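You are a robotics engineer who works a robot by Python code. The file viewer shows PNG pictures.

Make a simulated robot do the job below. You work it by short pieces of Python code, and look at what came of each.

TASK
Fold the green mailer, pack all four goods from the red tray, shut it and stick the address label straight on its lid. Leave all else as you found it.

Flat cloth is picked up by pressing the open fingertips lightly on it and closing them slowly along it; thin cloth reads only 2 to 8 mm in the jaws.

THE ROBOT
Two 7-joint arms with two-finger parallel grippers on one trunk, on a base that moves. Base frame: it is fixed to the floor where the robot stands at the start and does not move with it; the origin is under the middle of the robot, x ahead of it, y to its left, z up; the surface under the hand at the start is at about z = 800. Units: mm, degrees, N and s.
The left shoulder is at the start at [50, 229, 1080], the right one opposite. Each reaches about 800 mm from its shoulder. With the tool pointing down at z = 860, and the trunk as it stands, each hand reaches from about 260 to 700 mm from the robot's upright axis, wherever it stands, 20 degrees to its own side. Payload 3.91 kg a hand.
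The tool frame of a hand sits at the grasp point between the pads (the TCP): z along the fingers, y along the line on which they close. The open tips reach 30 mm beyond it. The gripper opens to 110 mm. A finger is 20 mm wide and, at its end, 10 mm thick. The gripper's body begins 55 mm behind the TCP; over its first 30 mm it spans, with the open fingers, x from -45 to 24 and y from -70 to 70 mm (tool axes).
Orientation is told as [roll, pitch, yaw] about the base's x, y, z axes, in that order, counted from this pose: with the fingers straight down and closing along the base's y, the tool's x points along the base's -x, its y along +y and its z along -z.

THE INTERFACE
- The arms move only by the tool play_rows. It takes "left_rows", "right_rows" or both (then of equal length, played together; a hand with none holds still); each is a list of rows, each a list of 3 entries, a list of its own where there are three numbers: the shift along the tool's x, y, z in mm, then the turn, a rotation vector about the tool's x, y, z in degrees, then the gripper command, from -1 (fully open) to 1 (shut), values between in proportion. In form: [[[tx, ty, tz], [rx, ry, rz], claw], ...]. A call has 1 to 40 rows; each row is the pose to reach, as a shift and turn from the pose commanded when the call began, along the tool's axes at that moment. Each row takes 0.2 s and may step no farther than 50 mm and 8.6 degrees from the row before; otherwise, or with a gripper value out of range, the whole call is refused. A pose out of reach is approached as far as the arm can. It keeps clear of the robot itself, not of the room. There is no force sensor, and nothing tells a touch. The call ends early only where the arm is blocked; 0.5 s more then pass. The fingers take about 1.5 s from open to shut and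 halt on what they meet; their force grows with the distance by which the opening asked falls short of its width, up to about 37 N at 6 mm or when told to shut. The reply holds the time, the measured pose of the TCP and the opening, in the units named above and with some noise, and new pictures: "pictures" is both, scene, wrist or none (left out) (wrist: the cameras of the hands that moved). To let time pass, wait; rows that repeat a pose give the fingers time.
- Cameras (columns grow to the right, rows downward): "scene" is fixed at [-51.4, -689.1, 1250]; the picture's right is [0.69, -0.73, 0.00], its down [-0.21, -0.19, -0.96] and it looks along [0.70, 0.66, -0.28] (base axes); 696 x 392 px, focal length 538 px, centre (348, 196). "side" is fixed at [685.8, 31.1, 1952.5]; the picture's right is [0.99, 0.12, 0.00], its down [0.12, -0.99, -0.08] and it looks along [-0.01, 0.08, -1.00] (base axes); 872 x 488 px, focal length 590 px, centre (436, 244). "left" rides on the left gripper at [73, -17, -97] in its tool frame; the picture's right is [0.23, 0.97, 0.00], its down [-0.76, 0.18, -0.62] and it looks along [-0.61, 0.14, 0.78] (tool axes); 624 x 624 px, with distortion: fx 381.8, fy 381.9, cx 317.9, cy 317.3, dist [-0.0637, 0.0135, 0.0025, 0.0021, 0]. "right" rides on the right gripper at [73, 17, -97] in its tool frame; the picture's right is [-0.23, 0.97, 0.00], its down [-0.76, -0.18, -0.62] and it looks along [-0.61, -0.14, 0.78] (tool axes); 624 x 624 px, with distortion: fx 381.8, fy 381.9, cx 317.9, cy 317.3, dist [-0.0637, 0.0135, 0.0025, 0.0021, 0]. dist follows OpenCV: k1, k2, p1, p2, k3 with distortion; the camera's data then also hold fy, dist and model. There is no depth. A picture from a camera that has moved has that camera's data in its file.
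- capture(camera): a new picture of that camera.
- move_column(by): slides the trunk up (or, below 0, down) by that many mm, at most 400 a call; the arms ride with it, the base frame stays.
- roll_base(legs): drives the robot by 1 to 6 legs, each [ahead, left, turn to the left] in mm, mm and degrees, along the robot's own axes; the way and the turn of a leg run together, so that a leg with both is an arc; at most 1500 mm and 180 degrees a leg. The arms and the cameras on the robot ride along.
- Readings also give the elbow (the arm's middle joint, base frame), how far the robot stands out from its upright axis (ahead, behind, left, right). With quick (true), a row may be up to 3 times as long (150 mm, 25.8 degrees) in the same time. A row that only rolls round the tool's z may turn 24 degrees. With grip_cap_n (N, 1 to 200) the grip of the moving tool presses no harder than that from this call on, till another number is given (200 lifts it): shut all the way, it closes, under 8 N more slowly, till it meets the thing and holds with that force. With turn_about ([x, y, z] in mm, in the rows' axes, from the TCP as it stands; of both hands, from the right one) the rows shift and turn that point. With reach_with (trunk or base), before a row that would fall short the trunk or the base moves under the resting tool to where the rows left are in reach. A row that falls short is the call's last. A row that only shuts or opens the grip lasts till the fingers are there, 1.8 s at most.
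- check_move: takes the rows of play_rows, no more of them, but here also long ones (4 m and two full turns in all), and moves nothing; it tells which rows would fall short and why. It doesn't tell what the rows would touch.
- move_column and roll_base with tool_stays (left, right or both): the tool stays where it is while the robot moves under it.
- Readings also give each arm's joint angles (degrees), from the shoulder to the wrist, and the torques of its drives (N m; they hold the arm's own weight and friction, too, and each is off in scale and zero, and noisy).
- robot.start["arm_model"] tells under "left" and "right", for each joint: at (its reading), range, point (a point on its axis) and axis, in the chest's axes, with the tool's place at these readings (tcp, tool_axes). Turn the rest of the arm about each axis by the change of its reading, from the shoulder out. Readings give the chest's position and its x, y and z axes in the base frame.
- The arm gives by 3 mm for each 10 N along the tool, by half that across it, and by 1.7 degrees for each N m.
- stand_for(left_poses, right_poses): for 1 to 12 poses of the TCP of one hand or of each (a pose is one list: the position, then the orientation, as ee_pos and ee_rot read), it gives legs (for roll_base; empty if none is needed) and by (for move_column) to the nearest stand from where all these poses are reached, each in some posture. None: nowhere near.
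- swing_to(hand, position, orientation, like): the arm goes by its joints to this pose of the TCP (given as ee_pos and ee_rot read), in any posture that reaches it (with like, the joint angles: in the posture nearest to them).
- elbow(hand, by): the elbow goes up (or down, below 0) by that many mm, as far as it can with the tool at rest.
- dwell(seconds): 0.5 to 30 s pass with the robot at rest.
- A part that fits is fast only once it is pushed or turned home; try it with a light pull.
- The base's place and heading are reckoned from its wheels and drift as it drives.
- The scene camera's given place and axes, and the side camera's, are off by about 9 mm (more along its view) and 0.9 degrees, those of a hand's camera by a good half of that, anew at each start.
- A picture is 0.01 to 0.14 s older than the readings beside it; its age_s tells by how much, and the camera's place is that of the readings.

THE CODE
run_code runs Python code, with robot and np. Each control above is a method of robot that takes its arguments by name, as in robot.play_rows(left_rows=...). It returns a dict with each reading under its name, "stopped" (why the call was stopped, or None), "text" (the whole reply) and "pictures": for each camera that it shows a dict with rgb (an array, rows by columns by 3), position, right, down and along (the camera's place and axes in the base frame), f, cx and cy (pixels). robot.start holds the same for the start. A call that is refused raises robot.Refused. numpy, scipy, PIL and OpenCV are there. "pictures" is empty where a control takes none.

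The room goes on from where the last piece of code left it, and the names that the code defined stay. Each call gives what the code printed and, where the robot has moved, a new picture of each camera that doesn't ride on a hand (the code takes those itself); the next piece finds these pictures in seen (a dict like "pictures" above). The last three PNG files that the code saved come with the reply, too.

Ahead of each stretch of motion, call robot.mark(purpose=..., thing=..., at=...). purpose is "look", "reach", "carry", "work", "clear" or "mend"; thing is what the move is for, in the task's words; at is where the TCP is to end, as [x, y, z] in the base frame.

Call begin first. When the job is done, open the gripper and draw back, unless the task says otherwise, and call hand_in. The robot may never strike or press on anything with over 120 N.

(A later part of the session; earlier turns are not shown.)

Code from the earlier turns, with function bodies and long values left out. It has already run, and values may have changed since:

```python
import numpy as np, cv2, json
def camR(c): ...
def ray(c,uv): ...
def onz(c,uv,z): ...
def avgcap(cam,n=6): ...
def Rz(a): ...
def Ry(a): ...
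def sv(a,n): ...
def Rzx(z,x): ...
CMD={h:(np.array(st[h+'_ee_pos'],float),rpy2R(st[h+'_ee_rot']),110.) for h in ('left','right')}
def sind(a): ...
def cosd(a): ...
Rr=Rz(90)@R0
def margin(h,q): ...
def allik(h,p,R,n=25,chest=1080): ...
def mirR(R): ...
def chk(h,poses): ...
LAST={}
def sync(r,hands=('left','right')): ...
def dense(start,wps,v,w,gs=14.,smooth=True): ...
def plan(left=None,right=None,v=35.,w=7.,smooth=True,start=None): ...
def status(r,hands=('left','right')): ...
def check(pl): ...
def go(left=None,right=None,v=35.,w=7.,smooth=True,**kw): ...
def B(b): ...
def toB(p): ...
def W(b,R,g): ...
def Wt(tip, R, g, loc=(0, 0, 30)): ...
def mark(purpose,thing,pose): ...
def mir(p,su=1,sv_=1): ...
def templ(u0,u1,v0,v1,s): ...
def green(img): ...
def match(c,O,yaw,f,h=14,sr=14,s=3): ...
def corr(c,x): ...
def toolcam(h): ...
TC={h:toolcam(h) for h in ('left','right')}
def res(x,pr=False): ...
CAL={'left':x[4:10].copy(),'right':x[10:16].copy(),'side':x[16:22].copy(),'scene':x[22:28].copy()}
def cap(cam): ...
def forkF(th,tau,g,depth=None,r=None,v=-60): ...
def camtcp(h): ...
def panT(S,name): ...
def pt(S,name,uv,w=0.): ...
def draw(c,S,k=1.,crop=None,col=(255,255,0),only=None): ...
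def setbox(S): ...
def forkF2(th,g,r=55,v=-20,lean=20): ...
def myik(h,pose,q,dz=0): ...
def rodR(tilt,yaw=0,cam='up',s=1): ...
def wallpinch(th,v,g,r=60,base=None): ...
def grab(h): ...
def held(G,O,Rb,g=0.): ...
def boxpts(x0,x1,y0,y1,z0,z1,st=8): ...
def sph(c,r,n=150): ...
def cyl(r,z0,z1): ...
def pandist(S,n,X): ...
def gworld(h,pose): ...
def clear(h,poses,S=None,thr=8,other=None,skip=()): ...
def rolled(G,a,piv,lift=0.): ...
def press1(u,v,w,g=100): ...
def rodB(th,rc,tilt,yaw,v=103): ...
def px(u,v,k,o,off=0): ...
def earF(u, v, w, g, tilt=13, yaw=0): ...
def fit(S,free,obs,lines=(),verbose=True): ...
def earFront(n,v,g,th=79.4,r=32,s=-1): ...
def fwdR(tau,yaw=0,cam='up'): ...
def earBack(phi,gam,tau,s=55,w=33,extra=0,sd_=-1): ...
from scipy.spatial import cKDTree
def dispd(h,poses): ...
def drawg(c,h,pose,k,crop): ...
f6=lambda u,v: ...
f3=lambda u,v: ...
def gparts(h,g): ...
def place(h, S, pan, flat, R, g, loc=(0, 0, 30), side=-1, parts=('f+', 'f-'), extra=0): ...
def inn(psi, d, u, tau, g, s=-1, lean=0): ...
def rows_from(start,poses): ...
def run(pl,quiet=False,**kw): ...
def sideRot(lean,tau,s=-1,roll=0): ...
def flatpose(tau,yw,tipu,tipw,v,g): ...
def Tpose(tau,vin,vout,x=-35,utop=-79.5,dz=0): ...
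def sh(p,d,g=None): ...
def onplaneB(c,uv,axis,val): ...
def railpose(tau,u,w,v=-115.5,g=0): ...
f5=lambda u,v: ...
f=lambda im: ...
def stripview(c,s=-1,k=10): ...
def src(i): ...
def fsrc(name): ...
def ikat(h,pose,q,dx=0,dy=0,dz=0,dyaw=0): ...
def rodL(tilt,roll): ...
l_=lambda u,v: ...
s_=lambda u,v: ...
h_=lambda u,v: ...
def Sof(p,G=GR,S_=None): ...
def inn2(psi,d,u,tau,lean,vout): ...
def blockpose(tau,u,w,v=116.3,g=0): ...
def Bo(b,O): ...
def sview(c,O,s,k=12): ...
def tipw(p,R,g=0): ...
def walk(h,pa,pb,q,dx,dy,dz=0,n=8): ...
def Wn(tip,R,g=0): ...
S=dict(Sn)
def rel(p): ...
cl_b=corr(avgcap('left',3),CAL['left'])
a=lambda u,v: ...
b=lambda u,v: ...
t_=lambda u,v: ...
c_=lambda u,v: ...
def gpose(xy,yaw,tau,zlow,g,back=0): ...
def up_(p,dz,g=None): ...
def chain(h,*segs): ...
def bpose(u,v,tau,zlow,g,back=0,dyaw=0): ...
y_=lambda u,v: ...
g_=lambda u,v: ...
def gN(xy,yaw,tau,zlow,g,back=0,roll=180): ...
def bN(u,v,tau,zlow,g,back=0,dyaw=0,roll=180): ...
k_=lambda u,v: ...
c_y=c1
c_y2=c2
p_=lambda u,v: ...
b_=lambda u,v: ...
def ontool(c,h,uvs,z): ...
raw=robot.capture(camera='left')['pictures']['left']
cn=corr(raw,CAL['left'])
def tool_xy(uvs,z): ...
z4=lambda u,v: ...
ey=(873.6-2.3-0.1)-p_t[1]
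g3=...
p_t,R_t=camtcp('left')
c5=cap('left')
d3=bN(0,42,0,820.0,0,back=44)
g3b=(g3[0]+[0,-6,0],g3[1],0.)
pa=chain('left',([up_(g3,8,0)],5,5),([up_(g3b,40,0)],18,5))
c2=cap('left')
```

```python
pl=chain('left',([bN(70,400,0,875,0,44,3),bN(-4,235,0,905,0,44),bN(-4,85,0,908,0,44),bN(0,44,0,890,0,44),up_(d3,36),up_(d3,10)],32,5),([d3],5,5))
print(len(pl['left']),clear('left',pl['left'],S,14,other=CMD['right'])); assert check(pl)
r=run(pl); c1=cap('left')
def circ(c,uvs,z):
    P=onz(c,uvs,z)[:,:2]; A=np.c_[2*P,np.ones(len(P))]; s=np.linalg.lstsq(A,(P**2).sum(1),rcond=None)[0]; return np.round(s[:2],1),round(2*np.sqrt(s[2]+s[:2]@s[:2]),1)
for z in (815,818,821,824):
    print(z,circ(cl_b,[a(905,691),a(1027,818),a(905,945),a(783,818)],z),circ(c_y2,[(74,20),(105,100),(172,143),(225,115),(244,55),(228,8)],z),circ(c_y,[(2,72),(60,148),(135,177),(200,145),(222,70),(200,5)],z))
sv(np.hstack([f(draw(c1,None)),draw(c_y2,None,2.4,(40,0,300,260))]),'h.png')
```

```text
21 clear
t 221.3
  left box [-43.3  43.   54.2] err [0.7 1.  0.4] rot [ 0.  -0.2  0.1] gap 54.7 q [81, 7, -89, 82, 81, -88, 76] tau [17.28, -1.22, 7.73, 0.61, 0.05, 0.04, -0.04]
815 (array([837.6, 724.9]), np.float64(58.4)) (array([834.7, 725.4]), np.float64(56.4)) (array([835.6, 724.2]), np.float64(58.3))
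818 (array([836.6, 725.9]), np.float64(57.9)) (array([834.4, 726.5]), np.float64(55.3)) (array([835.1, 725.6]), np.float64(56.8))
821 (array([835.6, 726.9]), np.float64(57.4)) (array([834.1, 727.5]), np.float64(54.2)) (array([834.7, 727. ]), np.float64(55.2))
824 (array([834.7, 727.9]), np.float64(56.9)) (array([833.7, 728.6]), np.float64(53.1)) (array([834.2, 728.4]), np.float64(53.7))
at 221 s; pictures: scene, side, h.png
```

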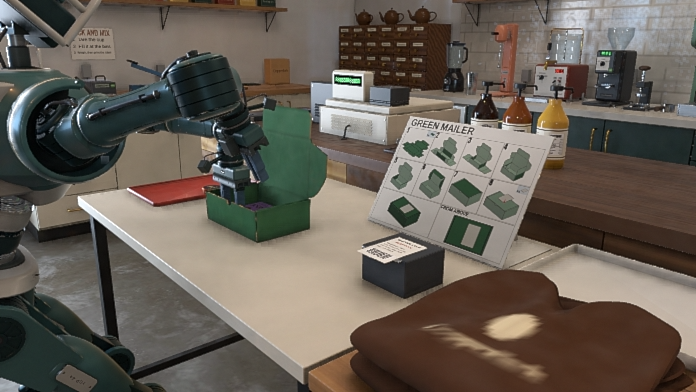

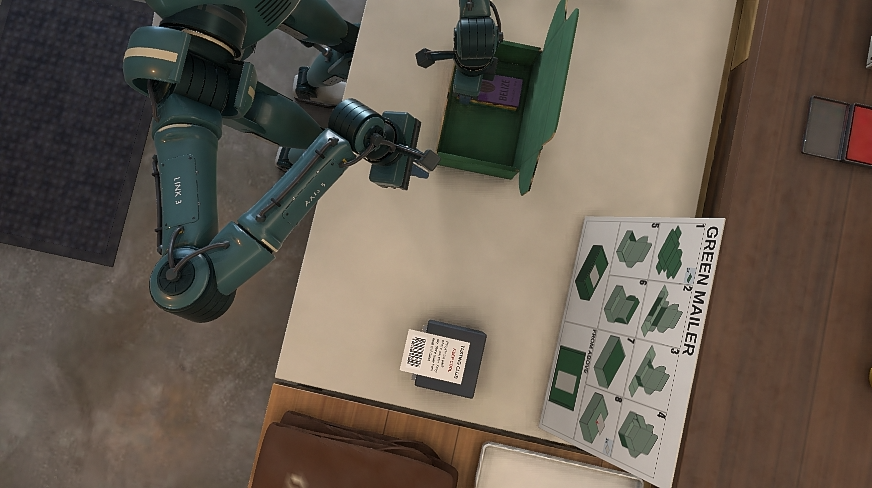

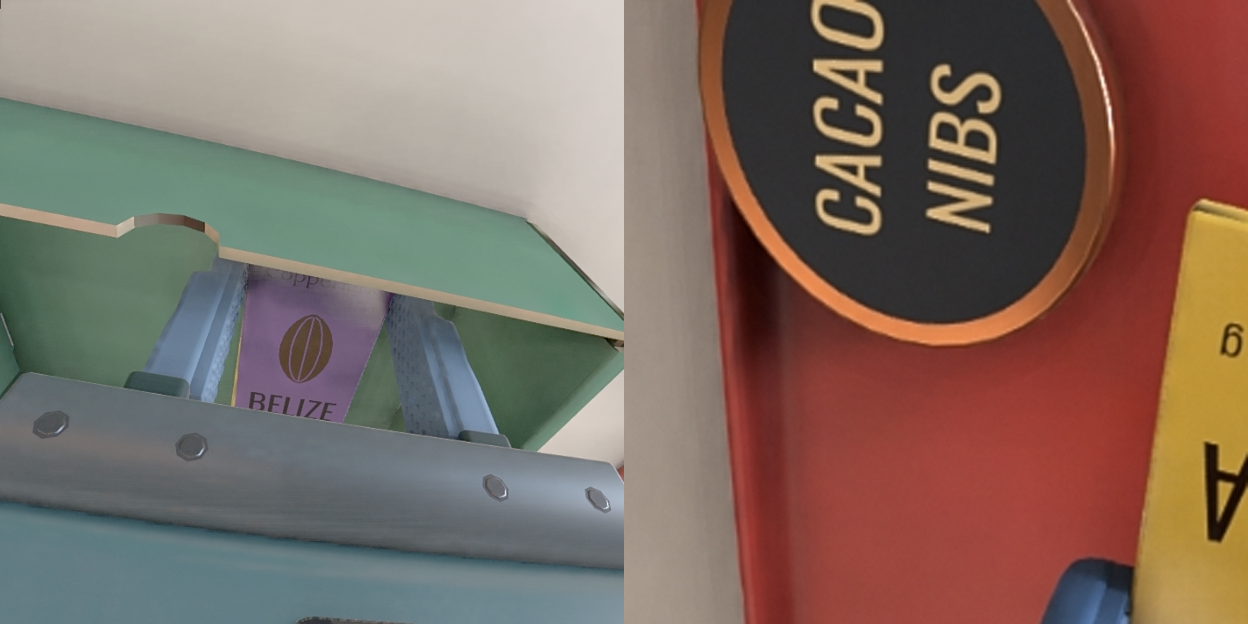

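```python
g4=gN((835.5,726),-6.5,0,803.5,74,roll=102)
o3=up_(d3,0,68)
pl=chain('left',([up_(o3,8)],8,5),([up_(o3,45),bN(-42,66,0,897,70,roll=168),bN(-25,190,0,900,74,roll=138),bN(25,300,0,872,74,roll=110),up_(g4,40),up_(g4,14)],34,7),([g4],7,5))
print(len(pl['left']),clear('left',pl['left'][1:],S,14,other=CMD['right'])); assert check(pl)
mark('clear','goods: Belize bar',up_(o3,45))
r=run({'left':[o3]},quiet=True)
mark('reach','goods: tin of cacao nibs',g4)
r=run(pl); c4=cap('left')
sv(f(draw(c4,None)),'h.png')
```

```text
24 f+/table 7@22[21-22]; f-/table 7@22[21-22]
t 228.0
  left box [ 48.8 336.   37.2] err [-1.1  0.5 -0.1] rot [-0.2 -0.   0.1] gap 74.1 q [80, 41, -88, 78, 84, -84, -42] tau [18.8, 0.99, 7.88, 0.94, -0.1, 0.08, 0.08]
at 228 s; pictures: scene, side, h.png
```

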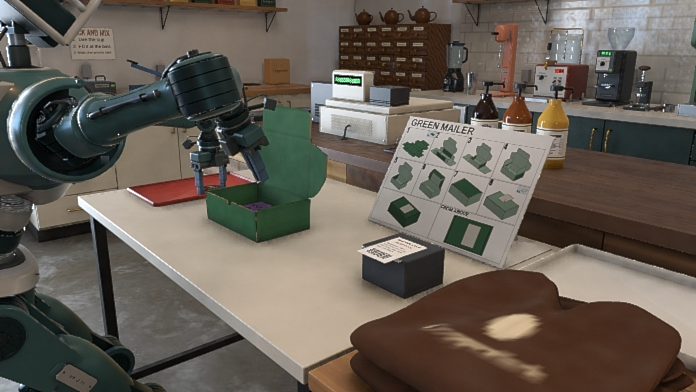

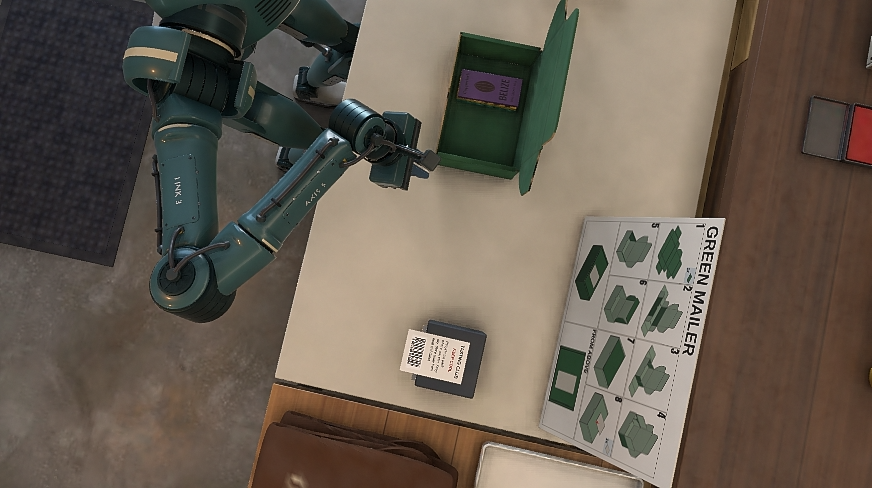

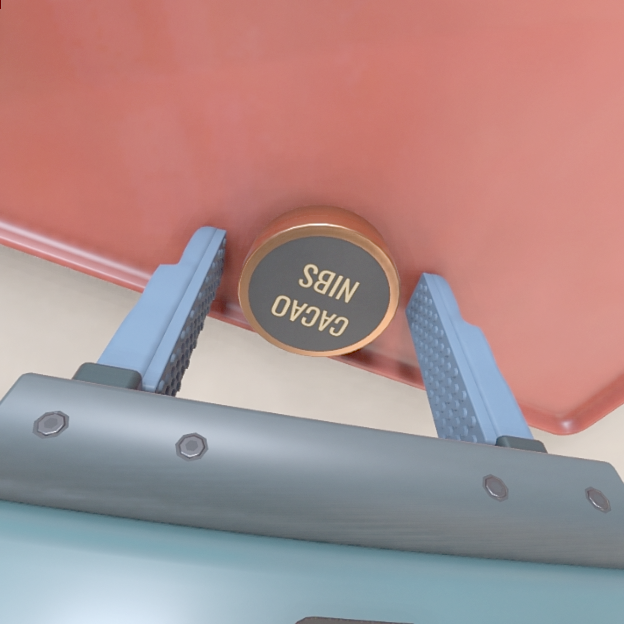

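```python
r=run({'left':[up_(g4,0,0)]},grip_cap_n=25)
d4=bN(-6,-36,0,801.5,0,roll=102)
mark('carry','goods: tin of cacao nibs',d4)
g4b=(g4[0]+[0,2,0],g4[1],0.)
pa=chain('left',([up_(g4b,8,0)],5,5),([up_(g4b,40,0)],18,5))
pl=plan(left=[bN(10,270,0,880,0,roll=102),bN(-10,170,0,902,0,roll=102),bN(-10,20,0,900,0,roll=102),bN(-7,-33,0,868,0,roll=102),up_(d4,36),up_(d4,10)],v=32,start=dict(CMD,left=pa['left'][-1]))
pl['left']+=[up_(d4,4),d4]
print(clear('left',[(p[0],p[1],57.) for p in pl['left']],S,14,other=CMD['right'])); assert check({'left':pa['left']+pl['left']})
r=run(pa); assert r['left_finger_gap']>50
r=run(pl); c1=cap('left')
cr=corr(avgcap('right',2),CAL['right']); cs=corr(avgcap('side',3),CAL['side']); cc=corr(avgcap('scene',3),CAL['scene'])
sv(np.hstack([f(draw(c1,S)),f(draw(cr,S))]),'h.png')
sv(np.hstack([draw(cs,S,4,(420,0,600,210)),draw(cc,S,5.6,(195,95,345,245))]),'g.png')
```

```text
t 229.2
  left box [ 48.5 335.9  36.9] err [-1.4  0.4 -0.4] rot [-0.2 -0.   0.1] gap 55.6 q [80, 41, -88, 78, 83, -84, -42] tau [19.49, 0.99, 8.19, 0.8, 0.01, 0.04, 0.03]
f+/base 2@17[15-17]; f-/base 2@17[15-17]; f+/table 5@17[16-17]; f-/table 5@17[16-17]
t 230.4
  left box [ 49.5 337.6  77.7] err [-0.3  0.1  0.4] rot [-0.2 -0.1  0.1] gap 55.6 q [83, 42, -86, 79, 85, -89, -42] tau [19.92, -0.18, 8.5, 0.35, 0.07, -0.02, -0.05]
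t 234.3
  left box [ -7.  -34.2  36. ] err [-1.   1.8  0.7] rot [-0.1 -0.1 -0. ] gap 55.6 q [81, -12, -92, 53, 82, -85, -13] tau [19.41, -1.75, 6.6, 0.55, -0.07, 0.08, 0.0]
at 234 s; pictures: scene, side, h.png, g.png
```

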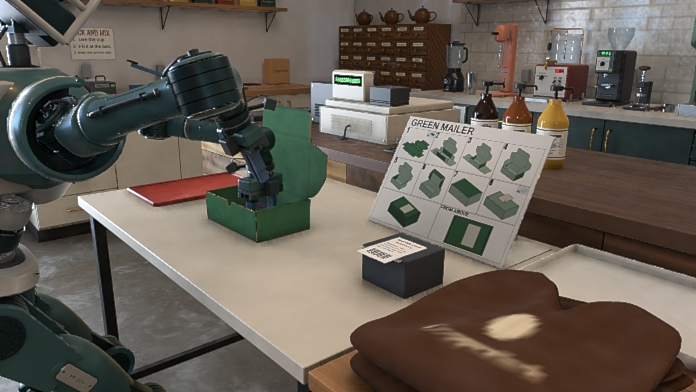

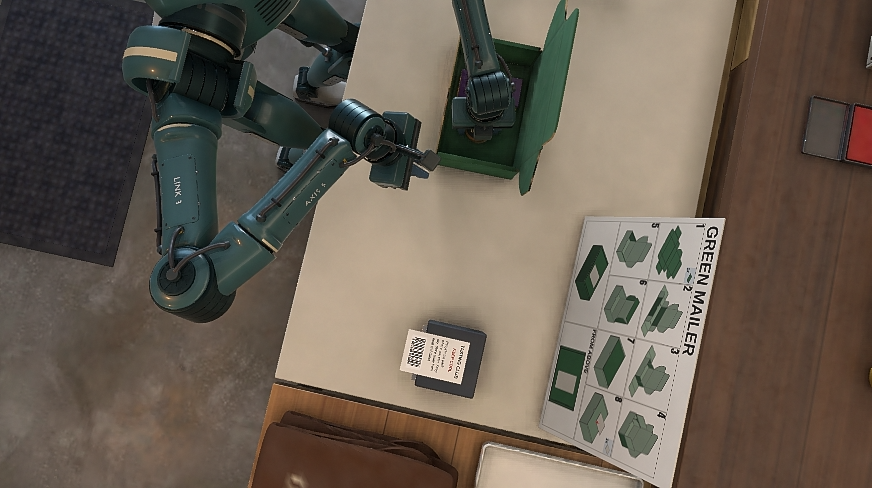

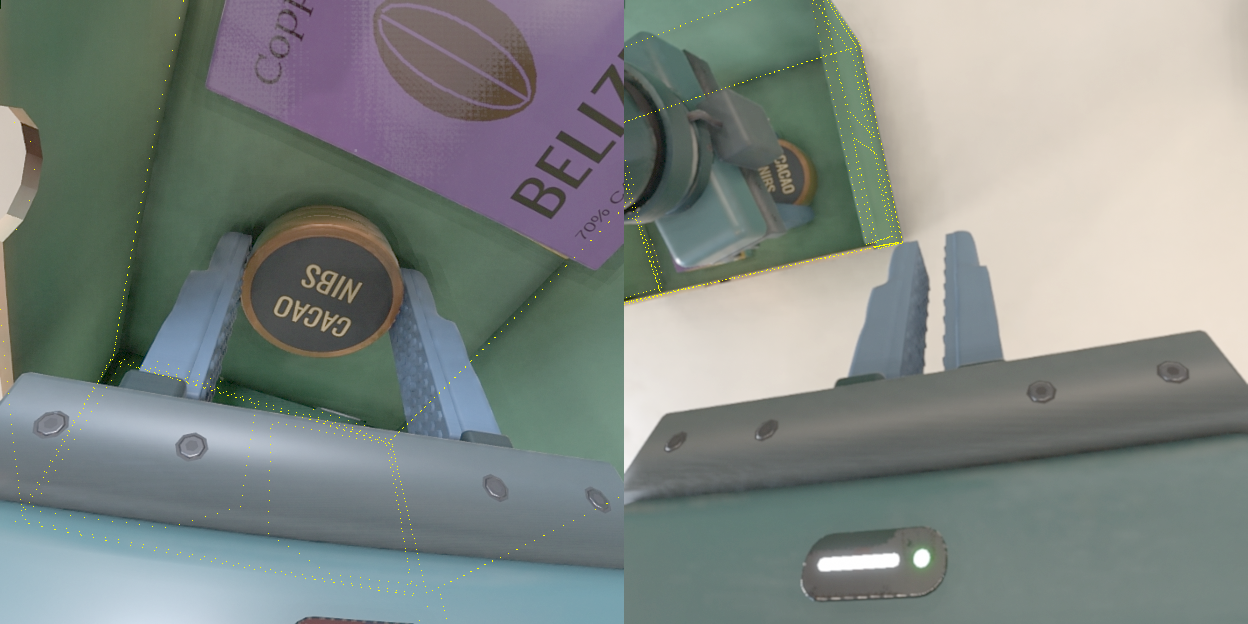

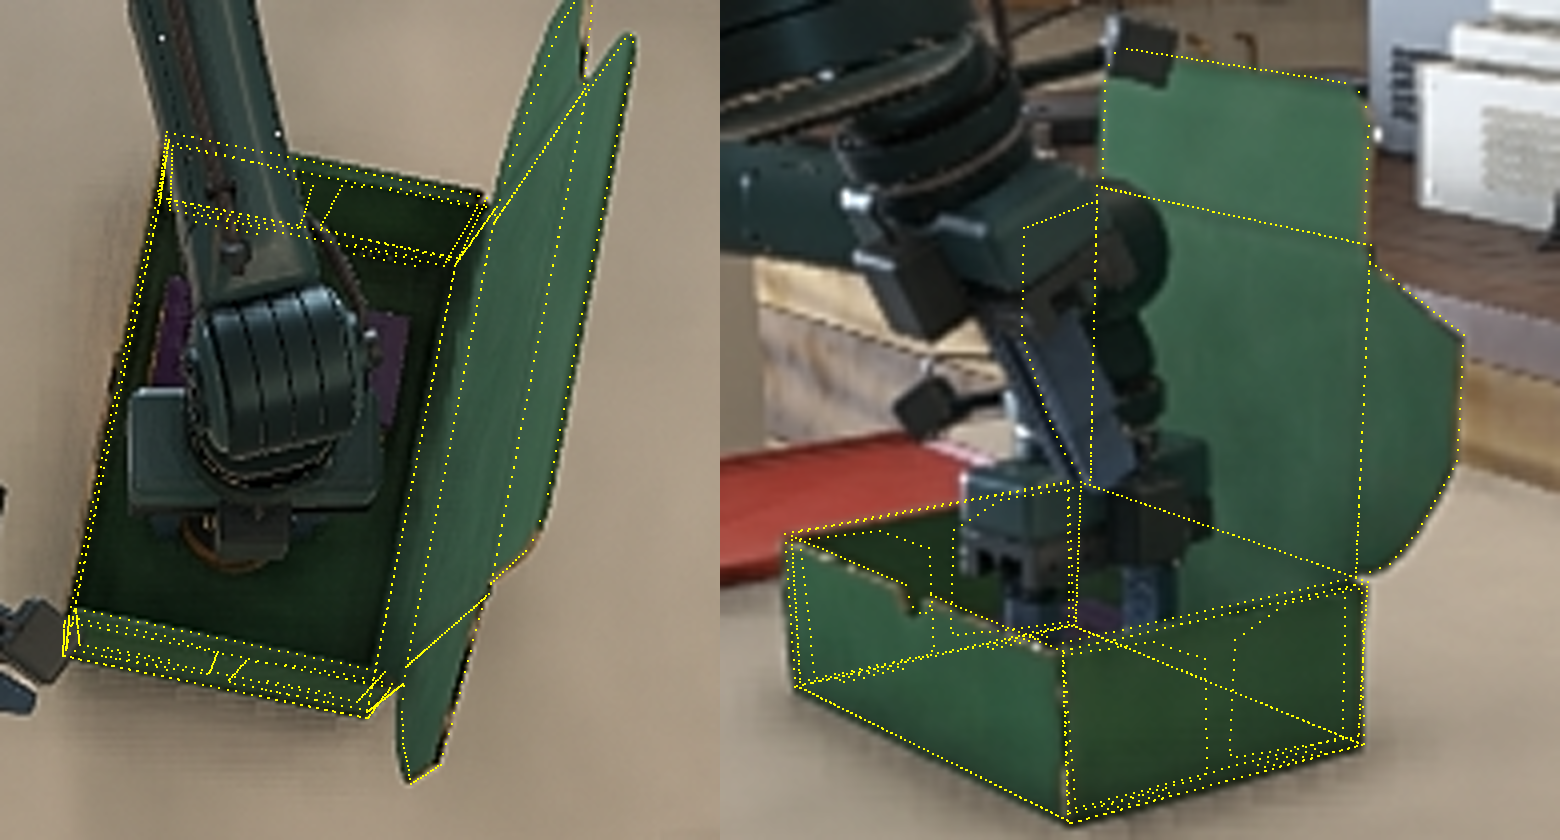

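```python
OFF={'left':np.array([0,0,2.5]),'right':np.array([0,0,-1.])}
HS={'left':1,'right':-1}
def SL(lam,phi=0,psi=0,S_=None):
    S_=S if S_ is None else S_
    return dict(S_,lid=lam+90-S_['back'],dustL=phi,dustR=phi,tuck=psi)
lam0=S['lid']-90+S['back']; print('lam0',lam0, np.round(toB(pt(SL(0),'lid',(150.5,0))),1),np.round(toB(pt(SL(0),'lid',(299,0))),1),np.round(toB(pt(SL(0,90),'dustL',(270,174))),1),np.round(toB(pt(SL(0,90),'dustR',(270,-174))),1),np.round(toB(pt(SL(0,90,90),'tuck',(367,0))),1))
def dust(h,S_,g,up=0,out=0,n=0,tilt=8):
    s=HS[h]; pan='dustL' if s>0 else 'dustR'; Rp,t=panT(S_,pan)
    R=Rzx(Rp@[-cosd(tilt),-s*sind(tilt),0],Rp@[-sind(tilt),s*cosd(tilt),0])
    return tipw(pt(S_,pan,(150.5+84+up,s*(108+48+out)))+Rp[:,2]*n+OFF[h],R,float(g))
def unoff(h,ps): return [(p[0]-OFF[h],p[1],p[2]) for p in ps]
S0_=SL(lam0)
o4=up_(d4,0,68)
lw=[up_(o4,50),bN(-12,-15,0,900,55,roll=100),bN(-8,90,0,965,35,roll=95),bN(22,180,0,1020,26,roll=90),dust('left',S0_,26,up=56,out=26,n=8),dust('left',S0_,26,up=22,out=6),dust('left',S0_,26)]
rw=[Wt((-45,-205,200),Ry(-12)@Rz(45)@Rr,20),Wt((35,-205,222),Rz(8)@Rr,26),dust('right',S0_,26,up=56,out=26,n=8),dust('right',S0_,26,up=22,out=6),dust('right',S0_,26)]
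print(np.round(rw[0][1][:,0],2))
pa=chain('left',([up_(o4,8)],8,5),(lw[:-1],32,7),(lw[-1:],12,5))['left']; pb=chain('right',(rw[:-1],26,7),(rw[-1:],12,5))['right']
print(len(pa),len(pb))
plA={'left':pa,'right':[CMD['right']]*(len(pa)-len(pb))+pb}
print(check(plA)); print(clear('left',unoff('left',pa),S0_,10),'|',clear('right',unoff('right',pb),S0_,10))
seq=[(lam0,p) for p in np.linspace(0,94,14)[1:]]+[(l,94) for l in np.linspace(lam0,45,10)[1:]]
plB={h:[dust(h,SL(l,p),0) for l,p in seq] for h in HS}
for h in HS: print(h,clear(h,unoff(h,[(p[0],p[1],2.7) for p in plB[h]]),[SL(l,p) for l,p in seq],9))
print(min(cKDTree(np.vstack(list(gworld('left',a_).values()))).query(np.vstack(list(gworld('right',b_).values())))[0].min() for a_,b_ in zip(plB['left'],plB['right'])))
for h in HS:
    q=np.array(LAST['r'][h+'_joint angles'])
    for i,p in enumerate(plA[h]+plB[h]):
        q,e,a_,pts=myik(h,p,q)
        if i%5==0 or i==len(plA[h]+plB[h])-1: print(h,i,np.round(q),round(e))
```

```text
lam0 -4.0 [82.9  0.  76.6] [ 82.9   0.  225.8] [ 16.6 108.5 196.7] [  16.6 -108.5  196.7] [ 14.6   0.  225.8]
[ 0.6 -0.8  0.1]
23 19
True
f+/table 4@0[0-3]; f+/base 0@0[0-5]; f-/table 4@0[0-3]; f-/base 0@0[0-5]; f+/dustL 10@19[19-19] | f-/dustR 10@15[15-15]
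left f+/dustL 0@6[0-21]; f-/dustL 0@7[0-21]
right f+/dustR 0@2[0-21]; f-/dustR 0@3[0-21]
92.98690618870279
left 0 [ 81. -12. -91.  53.  82. -85. -13.] 0
left 5 [ 81. -11. -91.  53.  83. -86. -13.] 0
left 10 [ 99.   0. -93.  69.  99. -90. -13.] 0
left 15 [110.  22. -96.  79. 108. -95. -30.] 0
left 20 [100.  13. -89.  49. 104. -97. -51.] 0
left 25 [ 99.  18. -89.  63. 102. -92. -21.] 0
left 30 [101.  18. -92.  73. 100. -89.  24.] 0
left 35 [103.  12. -95.  71.  99. -91.  63.] 0
left 40 [101.  21. -97. 107.  67. -83.  93.] 0
left 44 [ 85.  21. -98. 120.  29. -96. 106.] 0
right 0 [ 104.   69.  -91.  133.   79.  -84. -116.] 0
right 5 [ 102.   68.  -87.  129.   83.  -88. -110.] 0
right 10 [109.  63. -91. 112.  94. -93. -88.] 0
right 15 [112.  46. -99.  82. 103. -98. -68.] 0
right 20 [101.  30. -92.  52. 104. -99. -66.] 0
right 25 [ 99.  36. -91.  67. 102. -94. -37.] 0
right 30 [101.  39. -93.  80.  99. -91.   9.] 0
right 35 [103.  35. -96.  83.  97. -91.  51.] 0
right 40 [ 93.  50. -89. 119.  63. -81.  74.] 0
right 44 [ 65.  55. -79. 134.  21. -82.  83.] 0
at 234 s; pictures: scene, side
```

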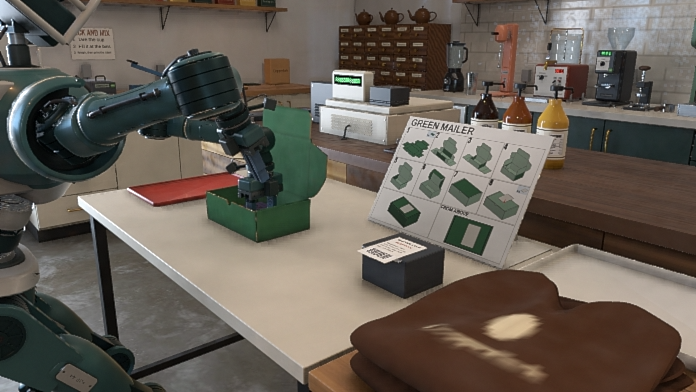

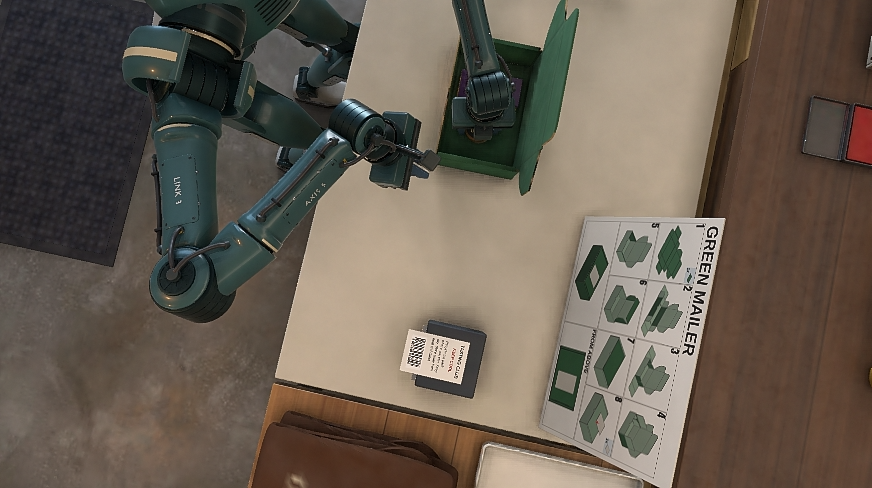

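```python
mark('clear','goods: tin of cacao nibs',up_(o4,50))
r=run({'left':[o4]},quiet=True,grip_cap_n=200)
mark('reach','green mailer: dust flaps',pa[-1])
r=run(plA,grip_cap_n=200)
cl,cr=corr(avgcap('left',2),CAL['left']),corr(avgcap('right',2),CAL['right']); cs=cap('side')
sv(np.hstack([f(draw(cl,S0_)),f(draw(cr,S0_)),f(draw(cs,S0_,2.6,(400,0,650,240)))]),'h.png')
```

```text
t 240.3
  left box [ 90.8 161.2 193.7] err [-0.   0.2  0.8] rot [ 0.1 -0.  -0.2] gap 25.6 q [94, 13, -82, 52, 96, -98, -49] tau [23.39, -0.55, 6.85, 0.31, 0.15, 0.03, 0.05]
  right box [  89.8 -161.   190.5] err [-1.  -0.   1.1] rot [-0.1 -0.  -0.1] gap 26.3 q [110, 29, -118, 56, 124, -86, -68] tau [16.73, -1.64, 4.78, -1.42, 0.03, -0.13, 0.07]
at 240 s; pictures: scene, side, h.png
```

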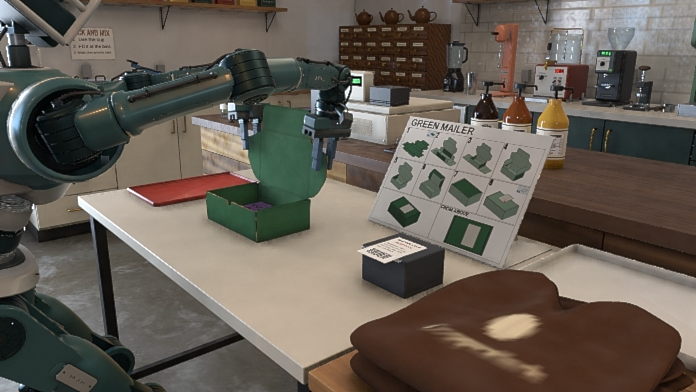

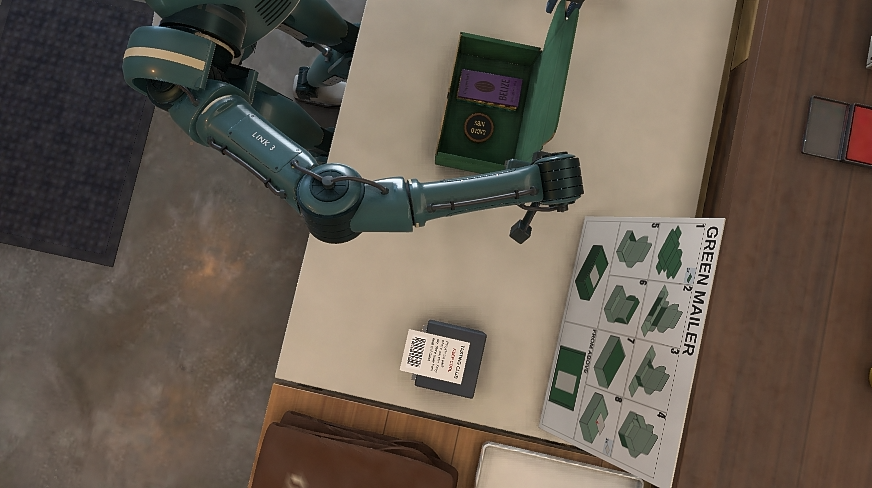

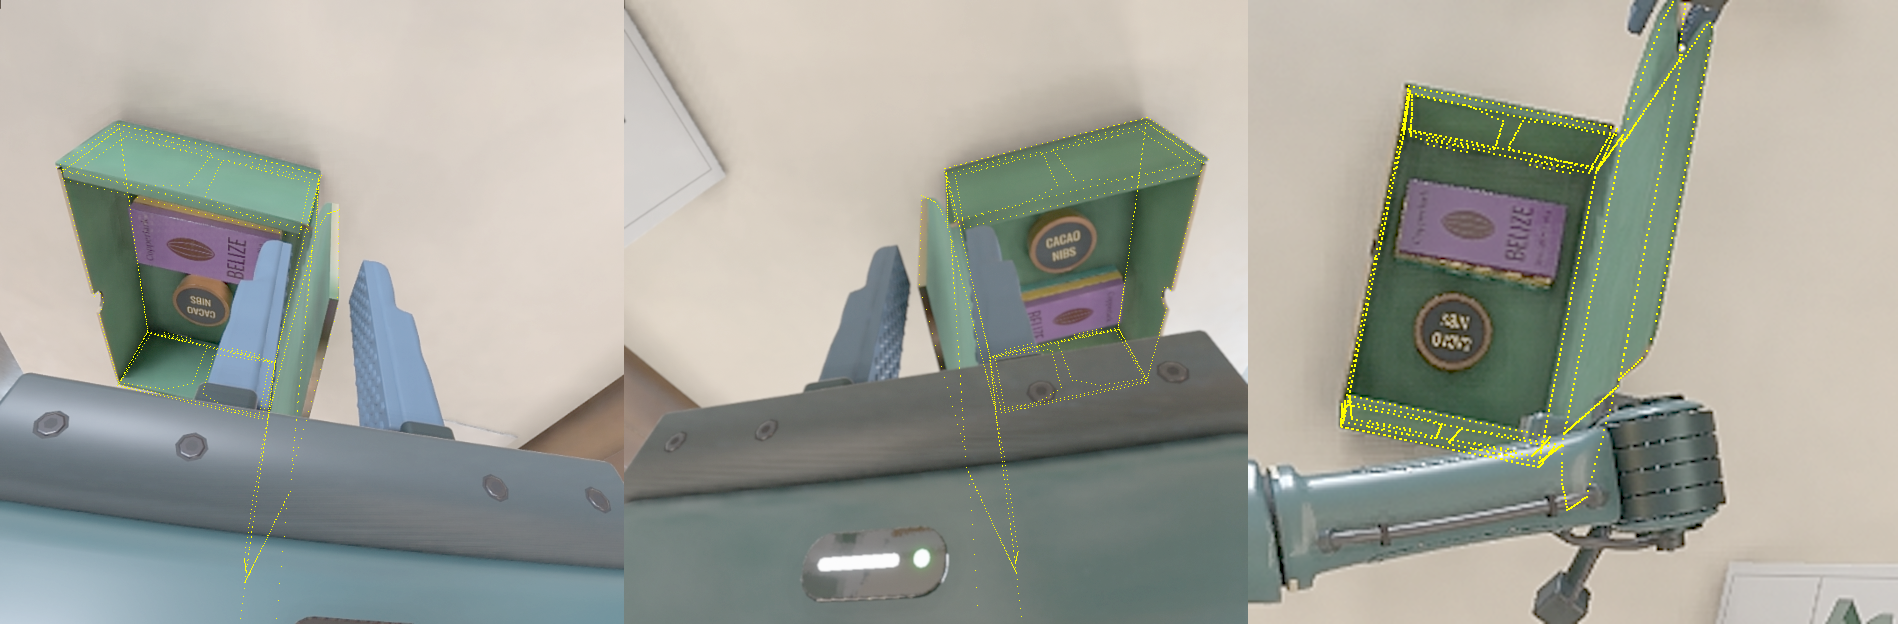

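```python
pin={h:[dust(h,S0_,0)] for h in HS}
pl={h:pin[h]*2+plB[h][:13] for h in HS}
assert check({h:pin[h]+plB[h] for h in HS})
mark('work','green mailer: dust flaps',plB['left'][12])
r=run(pl)
S1_=SL(lam0,94)
cl,cr=cap('left'),cap('right'); cs=cap('side'); cc=cap('scene')
sv(np.hstack([f(draw(cl,S1_)),f(draw(cr,S1_)),f(draw(cc,S1_,3.9,(195,85,355,245)))]),'h.png')
```

```text
t 244.2
  left box [ 39.1 106.1 195.9] err [ 0.4  1.2 -0.7] rot [-0.1 -0.1  0.3] gap 2.0 q [98, 11, -87, 71, 92, -95, 64] tau [21.06, -0.78, 8.34, -0.57, 0.12, 0.24, 0.03]
  right box [  38.6 -104.8  193.7] err [-0.1  0.   0.6] rot [-0.  -0.2 -0.4] gap 2.2 q [121, 30, -124, 84, 115, -75, 48] tau [14.08, -3.24, 6.16, -1.44, 0.38, 0.24, 0.06]
at 244 s; pictures: scene, side, h.png
```

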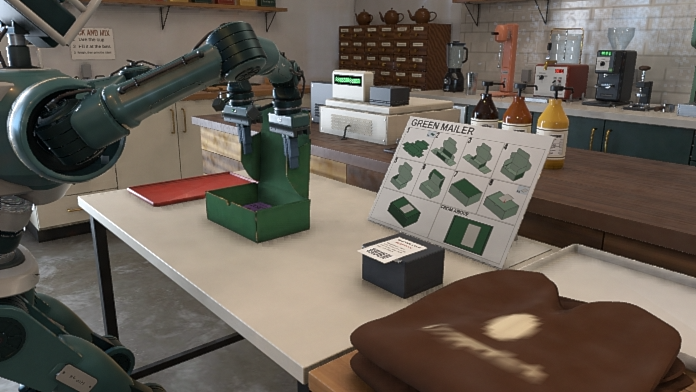

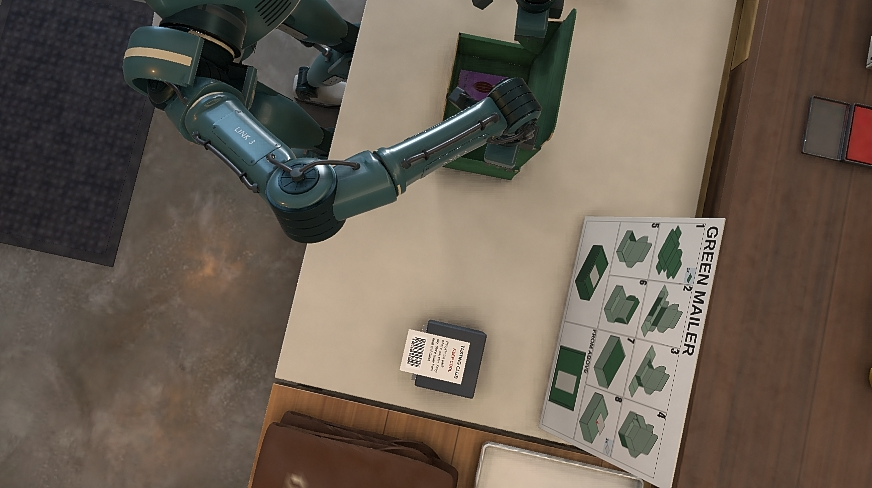

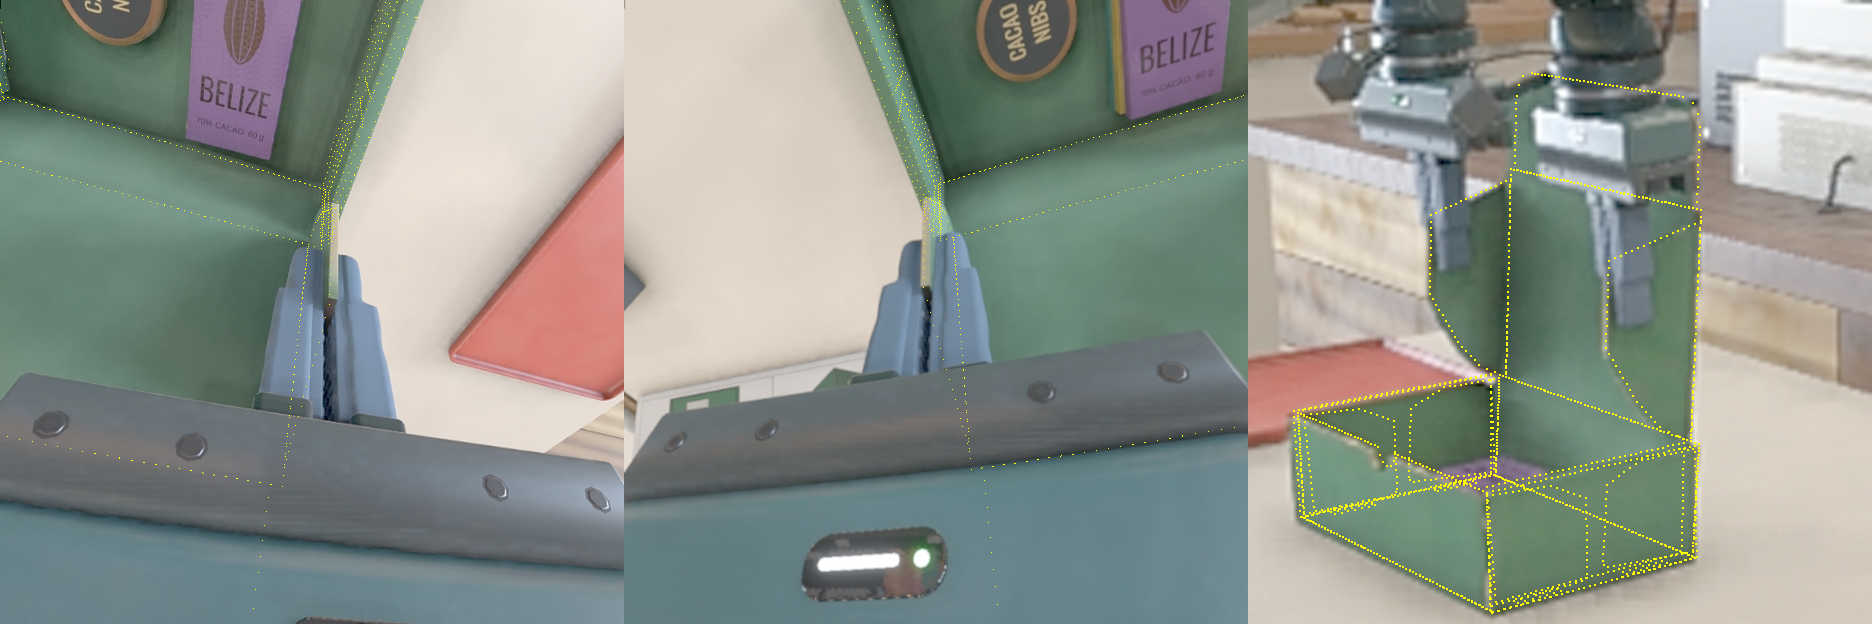

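```python
mark('work','green mailer: lid',plB['left'][-1])
r=run({h:plB[h][13:18] for h in HS})
S1_=SL(seq[17][0],94); print(seq[17])
cl,cr=cap('left'),cap('right'); cs=cap('side'); cc=cap('scene')
sv(np.hstack([f(draw(cl,S1_)),f(draw(cr,S1_)),f(draw(cc,S1_,3.9,(185,85,345,245)))]),'h.png')
```

```text
t 245.6
  left box [-11.1 106.2 164.5] err [-0.9  1.3  1.1] rot [-0. -0.  0.] gap 2.0 q [99, 20, -96, 107, 66, -84, 93] tau [16.44, -1.41, 8.73, -0.93, -0.73, 0.62, -0.14]
  right box [ -11.2 -104.8  160.9] err [-1.1  0.1  1. ] rot [ 0.1 -0.2 -0.5] gap 2.2 q [124, 44, -126, 120, 73, -60, 84] tau [10.08, -4.8, 6.51, 0.59, -0.23, 0.82, -0.03]
(np.float64(23.22222222222222), 94)
at 246 s; pictures: scene, side, h.png
```

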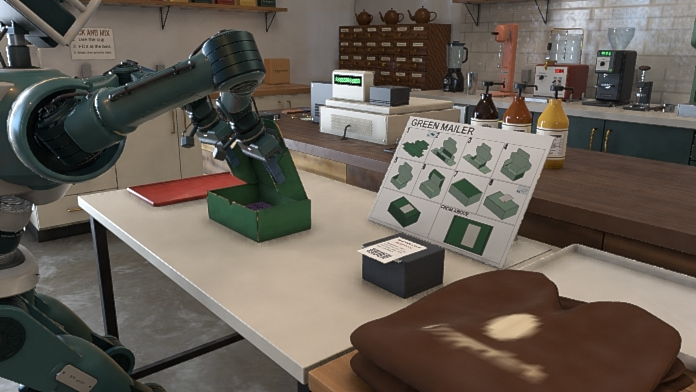

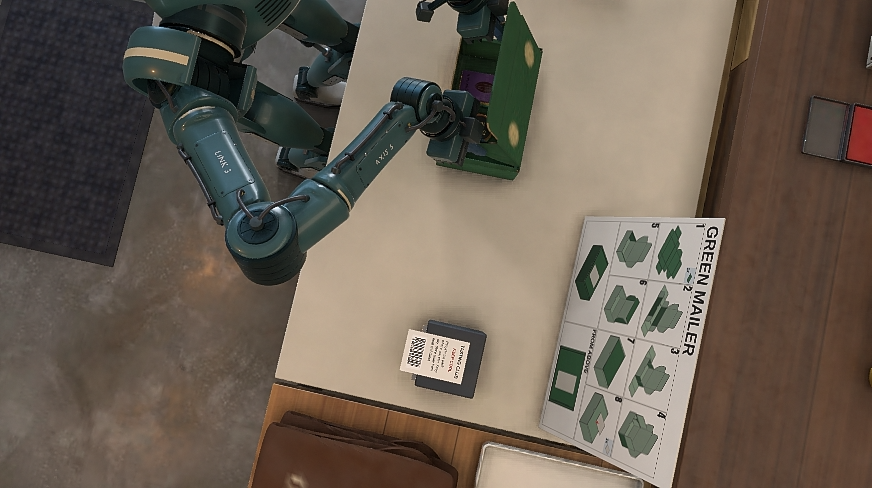

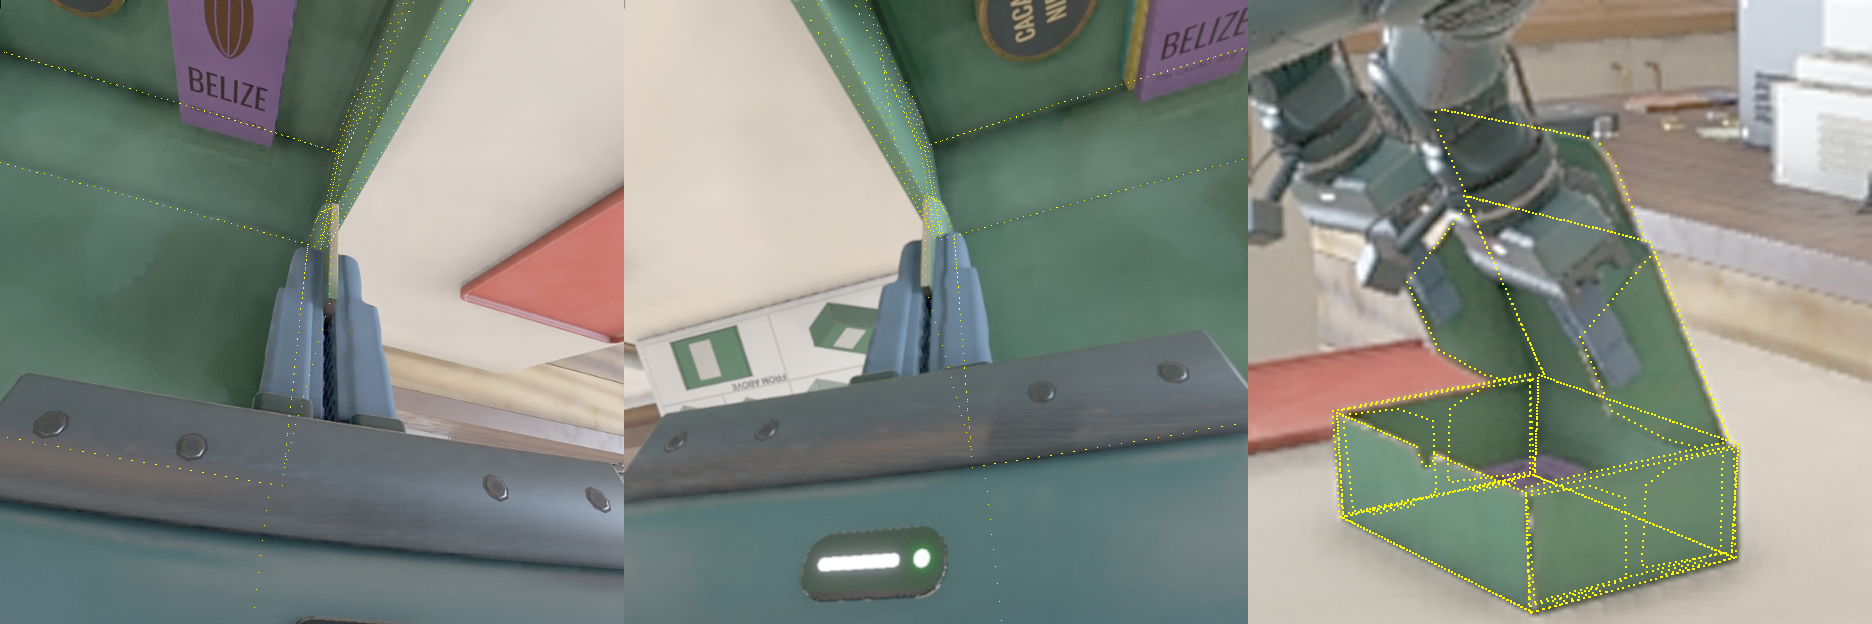

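```python
r=run({h:plB[h][18:] for h in HS})
S1_=SL(45,94)
cl,cr=cap('left'),cap('right'); cs=corr(avgcap('side',3),CAL['side']); cc=corr(avgcap('scene',3),CAL['scene'])
sv(np.hstack([f(draw(cl,S1_)),f(draw(cr,S1_))]),'h.png')
sv(np.hstack([f(draw(cs,S1_,4,(400,0,580,210))),f(draw(cc,S1_,5.6,(175,95,335,245)))]),'g.png')
```

```text
t 246.9
  left box [-33.5 107.8 123.9] err [1.3 2.9 1.1] rot [-0.3 -0.1  0.2] gap 2.0 q [96, 18, -108, 120, 35, -90, 115] tau [14.47, -1.58, 7.43, 0.55, -0.34, 0.31, -0.07]
  right box [ -34.5 -103.9  121.5] err [0.3 1.  2.2] rot [ 0.2 -0.5 -0.1] gap 2.2 q [107, 50, -125, 135, 25, -72, 109] tau [10.01, -2.56, 5.46, 2.73, -0.57, 0.53, 0.04]
at 247 s; pictures: scene, side, h.png, g.png
```

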